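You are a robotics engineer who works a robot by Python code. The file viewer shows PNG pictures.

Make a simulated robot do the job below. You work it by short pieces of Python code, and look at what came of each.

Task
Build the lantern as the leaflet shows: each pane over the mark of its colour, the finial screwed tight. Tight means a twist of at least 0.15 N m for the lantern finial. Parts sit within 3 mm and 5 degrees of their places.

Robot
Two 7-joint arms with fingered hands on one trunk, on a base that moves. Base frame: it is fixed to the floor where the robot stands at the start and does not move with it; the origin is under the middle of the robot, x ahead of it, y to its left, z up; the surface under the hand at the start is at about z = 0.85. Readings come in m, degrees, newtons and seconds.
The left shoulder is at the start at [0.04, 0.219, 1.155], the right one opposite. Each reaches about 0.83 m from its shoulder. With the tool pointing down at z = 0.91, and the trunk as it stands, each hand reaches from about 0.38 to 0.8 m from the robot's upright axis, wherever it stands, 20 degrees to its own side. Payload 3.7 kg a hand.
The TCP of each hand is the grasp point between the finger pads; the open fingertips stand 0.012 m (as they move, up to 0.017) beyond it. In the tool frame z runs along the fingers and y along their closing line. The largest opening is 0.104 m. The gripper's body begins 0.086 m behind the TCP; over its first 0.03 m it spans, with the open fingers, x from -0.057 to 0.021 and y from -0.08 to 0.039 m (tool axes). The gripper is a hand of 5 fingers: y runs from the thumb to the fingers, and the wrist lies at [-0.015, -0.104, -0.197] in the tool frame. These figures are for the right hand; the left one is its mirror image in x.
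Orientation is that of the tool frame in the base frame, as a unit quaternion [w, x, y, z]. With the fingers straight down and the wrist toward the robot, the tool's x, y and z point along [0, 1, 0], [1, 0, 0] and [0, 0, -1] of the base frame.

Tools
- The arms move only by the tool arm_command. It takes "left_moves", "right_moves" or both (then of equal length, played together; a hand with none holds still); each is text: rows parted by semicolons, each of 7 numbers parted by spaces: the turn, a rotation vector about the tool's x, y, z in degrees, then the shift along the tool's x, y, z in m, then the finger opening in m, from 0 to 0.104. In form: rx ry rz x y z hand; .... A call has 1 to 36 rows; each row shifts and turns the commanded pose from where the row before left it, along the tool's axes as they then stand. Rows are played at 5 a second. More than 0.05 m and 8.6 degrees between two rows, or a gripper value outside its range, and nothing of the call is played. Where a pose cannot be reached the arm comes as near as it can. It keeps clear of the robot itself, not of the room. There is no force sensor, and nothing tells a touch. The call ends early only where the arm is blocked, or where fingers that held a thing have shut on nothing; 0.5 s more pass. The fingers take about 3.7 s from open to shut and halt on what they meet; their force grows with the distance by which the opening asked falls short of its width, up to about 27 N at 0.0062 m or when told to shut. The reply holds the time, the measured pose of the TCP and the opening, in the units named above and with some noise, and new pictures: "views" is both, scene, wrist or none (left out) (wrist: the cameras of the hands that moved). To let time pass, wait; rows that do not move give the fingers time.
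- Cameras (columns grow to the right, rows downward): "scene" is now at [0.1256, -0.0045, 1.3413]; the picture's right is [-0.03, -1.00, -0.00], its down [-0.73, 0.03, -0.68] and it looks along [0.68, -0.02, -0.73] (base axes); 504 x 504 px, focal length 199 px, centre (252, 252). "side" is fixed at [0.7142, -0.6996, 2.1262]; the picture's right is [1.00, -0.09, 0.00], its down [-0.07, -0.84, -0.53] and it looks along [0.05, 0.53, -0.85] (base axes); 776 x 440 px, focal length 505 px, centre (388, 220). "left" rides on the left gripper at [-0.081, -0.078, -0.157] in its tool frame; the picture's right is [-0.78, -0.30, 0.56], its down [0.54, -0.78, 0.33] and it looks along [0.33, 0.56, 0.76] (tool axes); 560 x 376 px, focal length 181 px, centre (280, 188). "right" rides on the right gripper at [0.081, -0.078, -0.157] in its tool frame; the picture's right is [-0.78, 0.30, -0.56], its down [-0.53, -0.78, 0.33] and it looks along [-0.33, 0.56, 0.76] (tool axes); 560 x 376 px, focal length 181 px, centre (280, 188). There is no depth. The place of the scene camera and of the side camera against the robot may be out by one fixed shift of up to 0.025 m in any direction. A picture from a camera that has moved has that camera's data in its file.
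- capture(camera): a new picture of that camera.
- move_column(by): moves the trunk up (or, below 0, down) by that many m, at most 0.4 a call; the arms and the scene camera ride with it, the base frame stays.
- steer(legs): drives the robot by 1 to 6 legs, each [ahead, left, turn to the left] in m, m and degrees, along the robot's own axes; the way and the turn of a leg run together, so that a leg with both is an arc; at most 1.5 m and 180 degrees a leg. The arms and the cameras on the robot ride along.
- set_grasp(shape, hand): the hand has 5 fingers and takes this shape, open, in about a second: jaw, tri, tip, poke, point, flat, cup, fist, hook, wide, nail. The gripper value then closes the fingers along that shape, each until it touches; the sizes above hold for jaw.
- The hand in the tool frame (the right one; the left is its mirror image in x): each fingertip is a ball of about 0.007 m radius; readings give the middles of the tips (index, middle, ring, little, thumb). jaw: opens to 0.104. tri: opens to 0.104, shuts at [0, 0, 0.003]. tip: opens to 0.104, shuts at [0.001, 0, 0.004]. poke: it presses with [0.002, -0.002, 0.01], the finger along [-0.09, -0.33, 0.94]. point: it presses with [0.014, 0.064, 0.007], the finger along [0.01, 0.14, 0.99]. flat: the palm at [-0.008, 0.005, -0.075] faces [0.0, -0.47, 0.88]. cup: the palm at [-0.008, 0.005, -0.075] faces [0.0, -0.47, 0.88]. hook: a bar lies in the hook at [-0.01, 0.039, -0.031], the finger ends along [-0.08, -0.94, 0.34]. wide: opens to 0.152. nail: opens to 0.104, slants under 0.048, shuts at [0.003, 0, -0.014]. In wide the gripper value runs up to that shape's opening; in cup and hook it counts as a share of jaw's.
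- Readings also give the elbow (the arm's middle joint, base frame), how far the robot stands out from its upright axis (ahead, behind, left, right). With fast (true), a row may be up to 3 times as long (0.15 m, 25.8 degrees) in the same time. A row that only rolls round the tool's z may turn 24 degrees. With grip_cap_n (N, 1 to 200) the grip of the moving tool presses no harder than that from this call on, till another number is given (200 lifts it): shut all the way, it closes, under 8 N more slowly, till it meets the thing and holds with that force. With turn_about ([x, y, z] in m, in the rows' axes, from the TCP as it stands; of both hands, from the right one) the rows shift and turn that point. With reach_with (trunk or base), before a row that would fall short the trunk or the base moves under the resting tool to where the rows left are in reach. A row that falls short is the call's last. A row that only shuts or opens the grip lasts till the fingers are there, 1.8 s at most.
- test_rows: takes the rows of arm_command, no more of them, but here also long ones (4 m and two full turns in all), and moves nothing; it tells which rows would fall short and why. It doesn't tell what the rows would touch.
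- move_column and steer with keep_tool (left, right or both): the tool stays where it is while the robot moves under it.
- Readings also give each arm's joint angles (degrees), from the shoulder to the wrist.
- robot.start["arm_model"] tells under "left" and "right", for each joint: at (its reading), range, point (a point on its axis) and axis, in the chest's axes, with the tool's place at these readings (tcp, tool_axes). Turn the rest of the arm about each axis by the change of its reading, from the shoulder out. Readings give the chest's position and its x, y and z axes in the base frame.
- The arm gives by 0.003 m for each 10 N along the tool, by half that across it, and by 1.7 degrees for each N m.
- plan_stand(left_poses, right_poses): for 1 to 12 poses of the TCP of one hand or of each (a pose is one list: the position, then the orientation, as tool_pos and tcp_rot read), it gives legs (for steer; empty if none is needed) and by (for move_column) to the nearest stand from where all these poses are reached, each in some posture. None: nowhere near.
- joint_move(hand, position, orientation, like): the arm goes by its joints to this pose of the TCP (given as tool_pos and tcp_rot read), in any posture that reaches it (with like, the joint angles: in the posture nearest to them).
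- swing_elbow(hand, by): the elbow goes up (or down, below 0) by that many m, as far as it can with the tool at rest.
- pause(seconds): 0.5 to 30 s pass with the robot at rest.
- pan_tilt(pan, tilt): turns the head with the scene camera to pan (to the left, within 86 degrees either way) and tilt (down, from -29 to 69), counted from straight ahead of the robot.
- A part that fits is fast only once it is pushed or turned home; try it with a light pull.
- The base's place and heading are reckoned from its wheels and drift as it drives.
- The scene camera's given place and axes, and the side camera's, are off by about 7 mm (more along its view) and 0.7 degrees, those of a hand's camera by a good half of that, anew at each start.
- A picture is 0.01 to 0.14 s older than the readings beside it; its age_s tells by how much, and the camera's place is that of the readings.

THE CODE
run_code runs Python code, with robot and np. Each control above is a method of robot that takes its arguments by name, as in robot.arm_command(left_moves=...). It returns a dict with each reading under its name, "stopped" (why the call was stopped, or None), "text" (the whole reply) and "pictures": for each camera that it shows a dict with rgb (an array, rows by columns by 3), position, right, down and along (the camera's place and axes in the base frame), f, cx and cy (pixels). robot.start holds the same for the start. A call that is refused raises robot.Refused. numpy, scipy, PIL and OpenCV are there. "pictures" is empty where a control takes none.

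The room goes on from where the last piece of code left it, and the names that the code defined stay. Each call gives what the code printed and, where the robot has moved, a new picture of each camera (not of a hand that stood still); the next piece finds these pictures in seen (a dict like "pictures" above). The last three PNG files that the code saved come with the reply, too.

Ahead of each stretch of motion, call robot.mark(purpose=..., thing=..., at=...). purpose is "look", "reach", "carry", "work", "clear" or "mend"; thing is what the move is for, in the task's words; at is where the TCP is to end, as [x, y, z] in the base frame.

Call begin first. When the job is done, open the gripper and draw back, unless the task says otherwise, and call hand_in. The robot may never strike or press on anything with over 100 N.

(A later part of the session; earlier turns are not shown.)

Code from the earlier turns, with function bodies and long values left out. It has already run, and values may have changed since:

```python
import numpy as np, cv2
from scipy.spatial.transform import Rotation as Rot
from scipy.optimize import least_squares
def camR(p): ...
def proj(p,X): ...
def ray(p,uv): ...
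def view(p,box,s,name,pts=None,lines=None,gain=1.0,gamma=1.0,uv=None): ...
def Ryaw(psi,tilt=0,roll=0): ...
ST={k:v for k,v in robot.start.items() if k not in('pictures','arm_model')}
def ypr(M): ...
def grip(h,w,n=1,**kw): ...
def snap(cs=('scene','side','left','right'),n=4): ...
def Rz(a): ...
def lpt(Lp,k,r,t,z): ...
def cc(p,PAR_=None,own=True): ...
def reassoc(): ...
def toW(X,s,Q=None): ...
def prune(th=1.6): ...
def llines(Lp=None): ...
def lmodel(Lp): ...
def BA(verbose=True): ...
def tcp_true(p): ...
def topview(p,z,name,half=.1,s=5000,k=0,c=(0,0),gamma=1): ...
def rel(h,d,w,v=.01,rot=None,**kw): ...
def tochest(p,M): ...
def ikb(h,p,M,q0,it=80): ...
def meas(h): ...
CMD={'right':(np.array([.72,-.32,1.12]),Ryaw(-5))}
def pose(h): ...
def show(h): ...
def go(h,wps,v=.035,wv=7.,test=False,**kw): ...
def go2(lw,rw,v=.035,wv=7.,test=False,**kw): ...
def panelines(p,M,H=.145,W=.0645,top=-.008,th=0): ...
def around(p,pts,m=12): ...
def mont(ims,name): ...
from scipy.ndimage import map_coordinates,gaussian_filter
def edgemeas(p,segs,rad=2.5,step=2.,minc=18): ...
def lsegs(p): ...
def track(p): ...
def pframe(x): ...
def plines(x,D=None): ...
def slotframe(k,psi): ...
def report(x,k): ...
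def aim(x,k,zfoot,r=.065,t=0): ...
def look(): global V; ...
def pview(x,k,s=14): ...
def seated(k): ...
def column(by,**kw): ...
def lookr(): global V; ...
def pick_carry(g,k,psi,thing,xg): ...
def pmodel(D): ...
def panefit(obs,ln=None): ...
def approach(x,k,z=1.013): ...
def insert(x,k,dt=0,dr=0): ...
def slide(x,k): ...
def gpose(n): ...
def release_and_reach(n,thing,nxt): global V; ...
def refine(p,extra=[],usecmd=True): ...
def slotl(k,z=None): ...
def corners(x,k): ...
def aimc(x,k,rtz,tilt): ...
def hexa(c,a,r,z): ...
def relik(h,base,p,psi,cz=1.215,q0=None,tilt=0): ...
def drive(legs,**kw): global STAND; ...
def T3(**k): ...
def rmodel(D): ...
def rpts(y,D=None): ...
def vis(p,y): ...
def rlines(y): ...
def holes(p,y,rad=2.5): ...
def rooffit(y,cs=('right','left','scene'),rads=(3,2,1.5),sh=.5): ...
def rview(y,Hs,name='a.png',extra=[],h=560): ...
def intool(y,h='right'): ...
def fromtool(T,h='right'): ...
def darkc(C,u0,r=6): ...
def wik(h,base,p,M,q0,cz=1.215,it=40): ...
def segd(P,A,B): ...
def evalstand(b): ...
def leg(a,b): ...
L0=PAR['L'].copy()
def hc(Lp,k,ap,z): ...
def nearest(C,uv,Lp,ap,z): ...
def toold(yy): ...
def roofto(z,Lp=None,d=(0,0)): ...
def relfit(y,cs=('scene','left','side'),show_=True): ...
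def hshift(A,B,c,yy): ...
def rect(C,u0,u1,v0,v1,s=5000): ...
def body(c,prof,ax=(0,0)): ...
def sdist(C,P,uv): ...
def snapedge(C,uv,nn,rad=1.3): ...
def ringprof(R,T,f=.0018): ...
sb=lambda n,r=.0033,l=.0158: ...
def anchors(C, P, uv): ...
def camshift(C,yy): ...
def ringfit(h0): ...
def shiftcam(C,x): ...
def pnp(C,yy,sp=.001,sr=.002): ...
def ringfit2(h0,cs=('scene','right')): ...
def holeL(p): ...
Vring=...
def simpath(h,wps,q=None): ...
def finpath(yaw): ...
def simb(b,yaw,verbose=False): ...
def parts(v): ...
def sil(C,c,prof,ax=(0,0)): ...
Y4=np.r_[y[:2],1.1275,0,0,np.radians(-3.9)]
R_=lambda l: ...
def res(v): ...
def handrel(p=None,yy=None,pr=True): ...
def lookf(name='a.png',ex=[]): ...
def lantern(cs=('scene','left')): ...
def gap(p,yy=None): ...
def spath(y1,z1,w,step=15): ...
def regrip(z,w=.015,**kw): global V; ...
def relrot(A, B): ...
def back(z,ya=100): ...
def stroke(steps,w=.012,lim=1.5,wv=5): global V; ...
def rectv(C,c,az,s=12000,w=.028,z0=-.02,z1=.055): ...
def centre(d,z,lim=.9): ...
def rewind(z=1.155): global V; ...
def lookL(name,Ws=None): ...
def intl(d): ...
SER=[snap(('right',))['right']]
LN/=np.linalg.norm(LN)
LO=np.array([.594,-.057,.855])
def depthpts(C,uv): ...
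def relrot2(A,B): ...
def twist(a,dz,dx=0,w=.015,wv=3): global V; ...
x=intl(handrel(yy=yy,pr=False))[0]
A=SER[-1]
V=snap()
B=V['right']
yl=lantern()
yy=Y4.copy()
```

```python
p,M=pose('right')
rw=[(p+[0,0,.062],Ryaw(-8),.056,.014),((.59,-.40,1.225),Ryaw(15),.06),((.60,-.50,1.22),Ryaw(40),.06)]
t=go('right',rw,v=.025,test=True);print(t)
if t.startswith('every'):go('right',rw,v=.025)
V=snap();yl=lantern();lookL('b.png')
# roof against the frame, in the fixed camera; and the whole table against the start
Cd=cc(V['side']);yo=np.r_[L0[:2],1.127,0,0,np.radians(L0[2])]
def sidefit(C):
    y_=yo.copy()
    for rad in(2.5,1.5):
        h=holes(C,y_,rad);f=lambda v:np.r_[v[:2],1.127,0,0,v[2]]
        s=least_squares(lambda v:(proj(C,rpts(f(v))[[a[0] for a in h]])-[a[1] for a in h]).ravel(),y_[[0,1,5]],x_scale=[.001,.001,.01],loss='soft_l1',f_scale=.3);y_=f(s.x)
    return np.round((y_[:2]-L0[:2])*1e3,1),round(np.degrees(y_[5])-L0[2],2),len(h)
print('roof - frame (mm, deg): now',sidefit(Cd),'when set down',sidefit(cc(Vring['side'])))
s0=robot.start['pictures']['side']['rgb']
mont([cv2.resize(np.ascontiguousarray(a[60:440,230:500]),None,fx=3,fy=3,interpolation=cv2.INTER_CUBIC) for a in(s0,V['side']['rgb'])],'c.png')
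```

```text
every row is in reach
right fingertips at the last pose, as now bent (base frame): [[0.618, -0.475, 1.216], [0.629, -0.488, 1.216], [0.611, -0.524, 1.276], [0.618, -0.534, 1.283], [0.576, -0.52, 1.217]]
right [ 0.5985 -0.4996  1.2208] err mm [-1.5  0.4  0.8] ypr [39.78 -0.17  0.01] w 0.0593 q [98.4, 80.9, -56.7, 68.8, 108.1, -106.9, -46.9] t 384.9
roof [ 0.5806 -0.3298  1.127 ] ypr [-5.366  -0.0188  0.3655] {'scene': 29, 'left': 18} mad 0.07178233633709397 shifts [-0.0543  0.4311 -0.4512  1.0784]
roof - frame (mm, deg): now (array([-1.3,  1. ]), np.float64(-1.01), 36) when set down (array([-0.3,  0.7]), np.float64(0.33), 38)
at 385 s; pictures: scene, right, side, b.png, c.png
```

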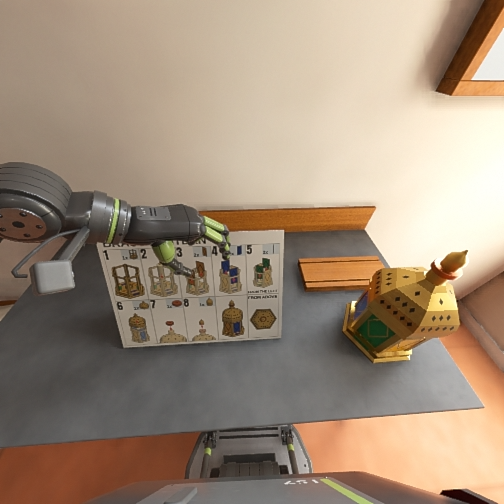

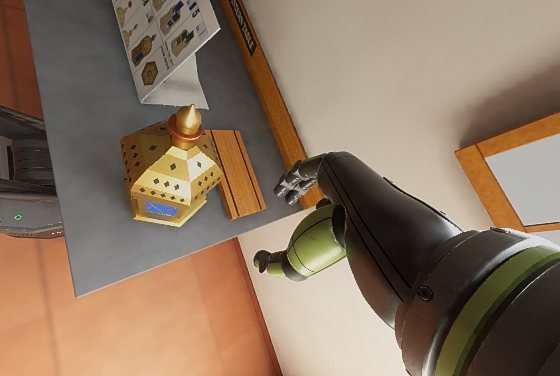

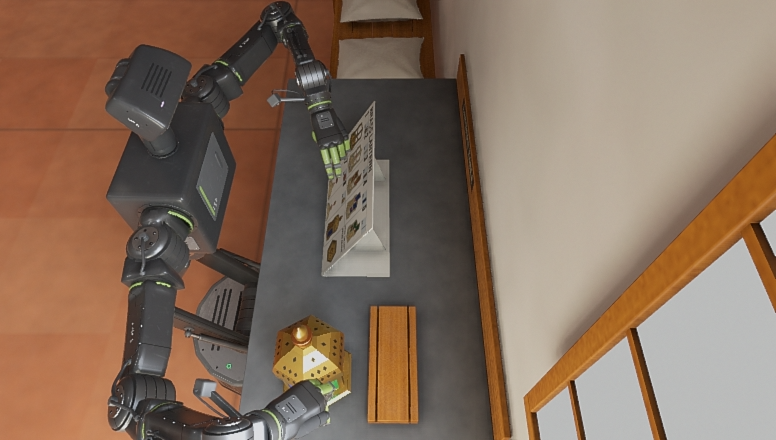

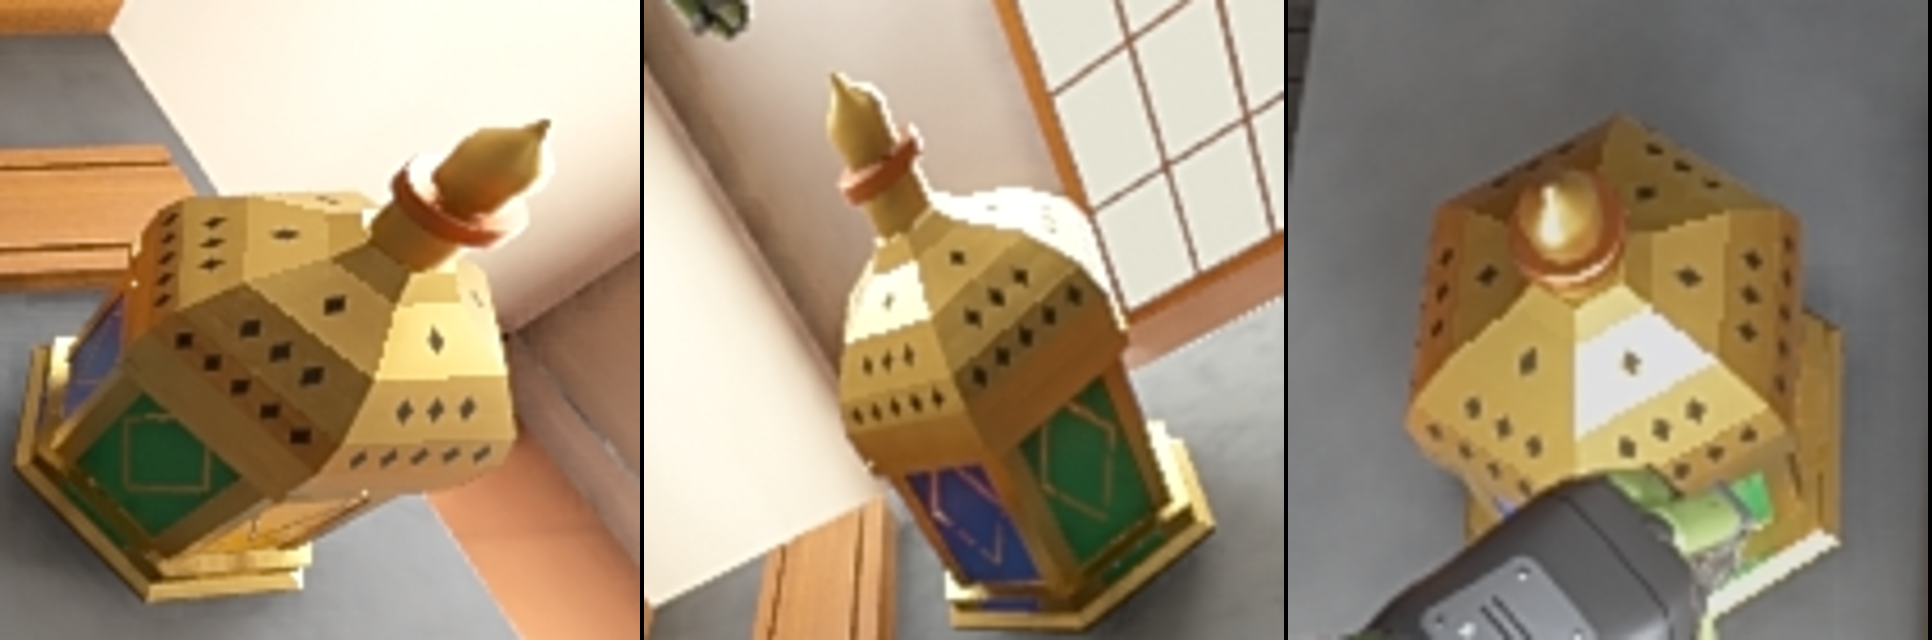

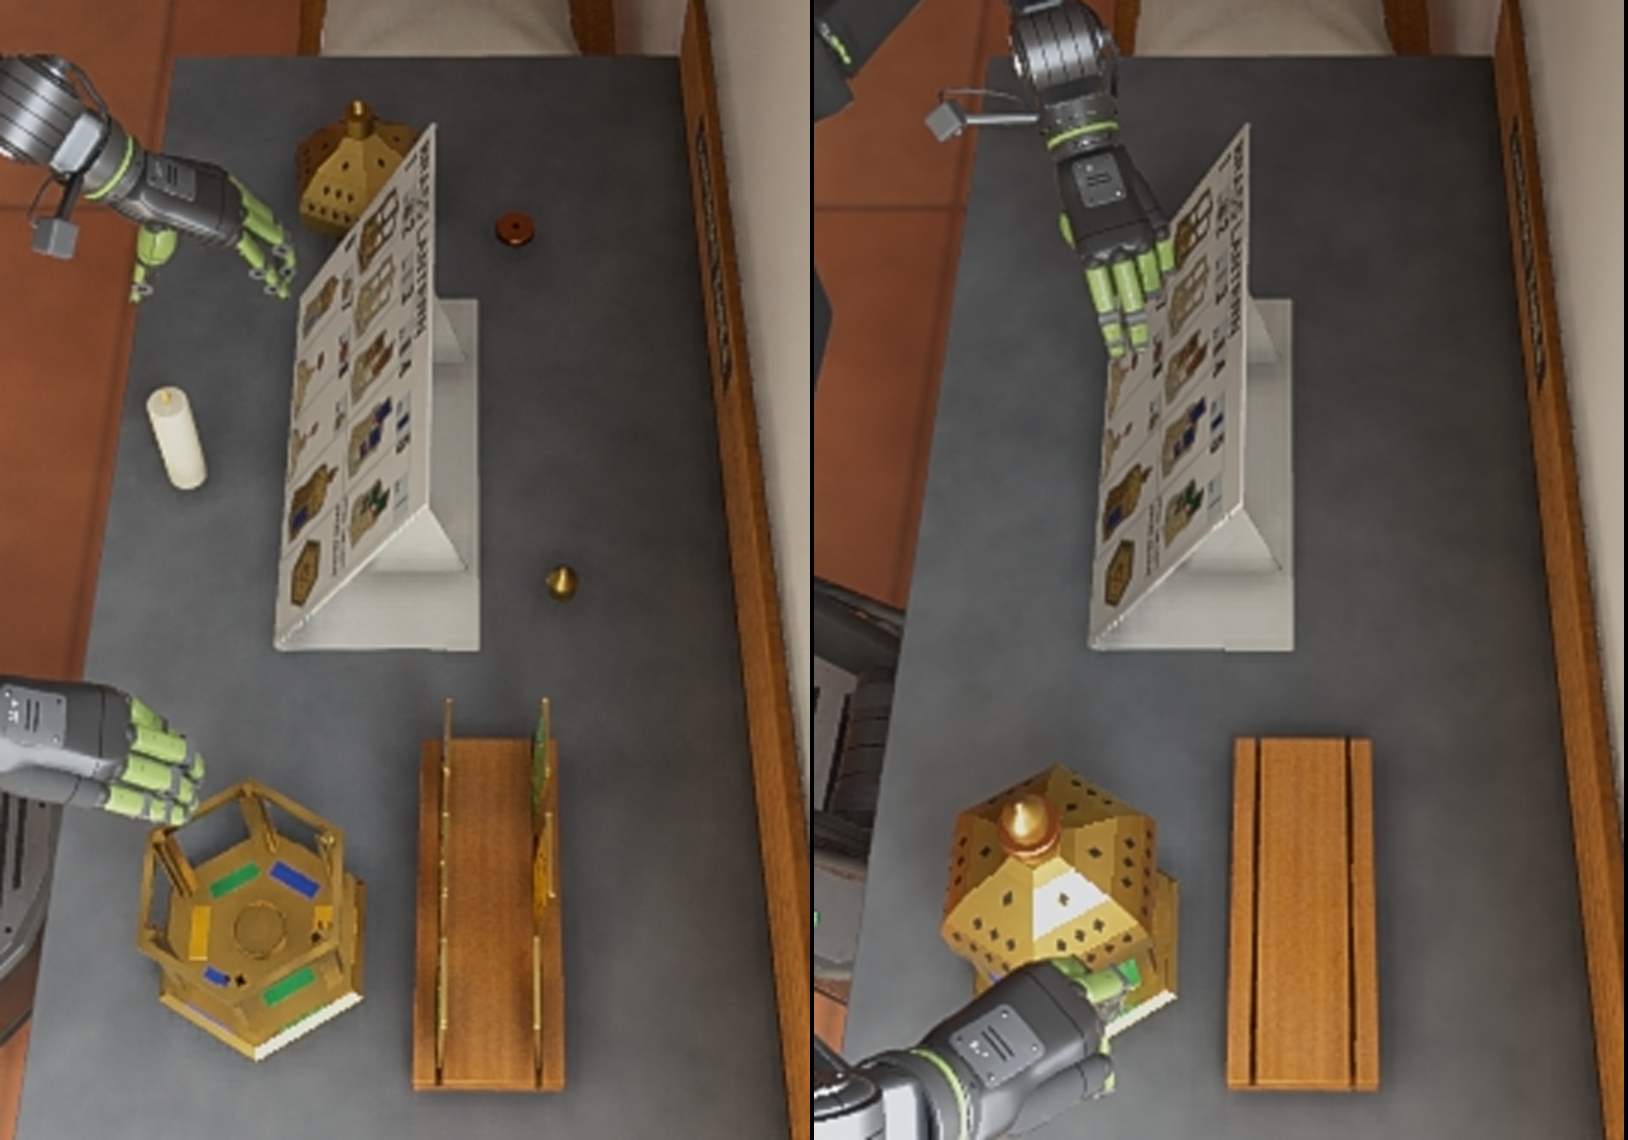

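Request:
hand_in()

```text
Handed in.
```

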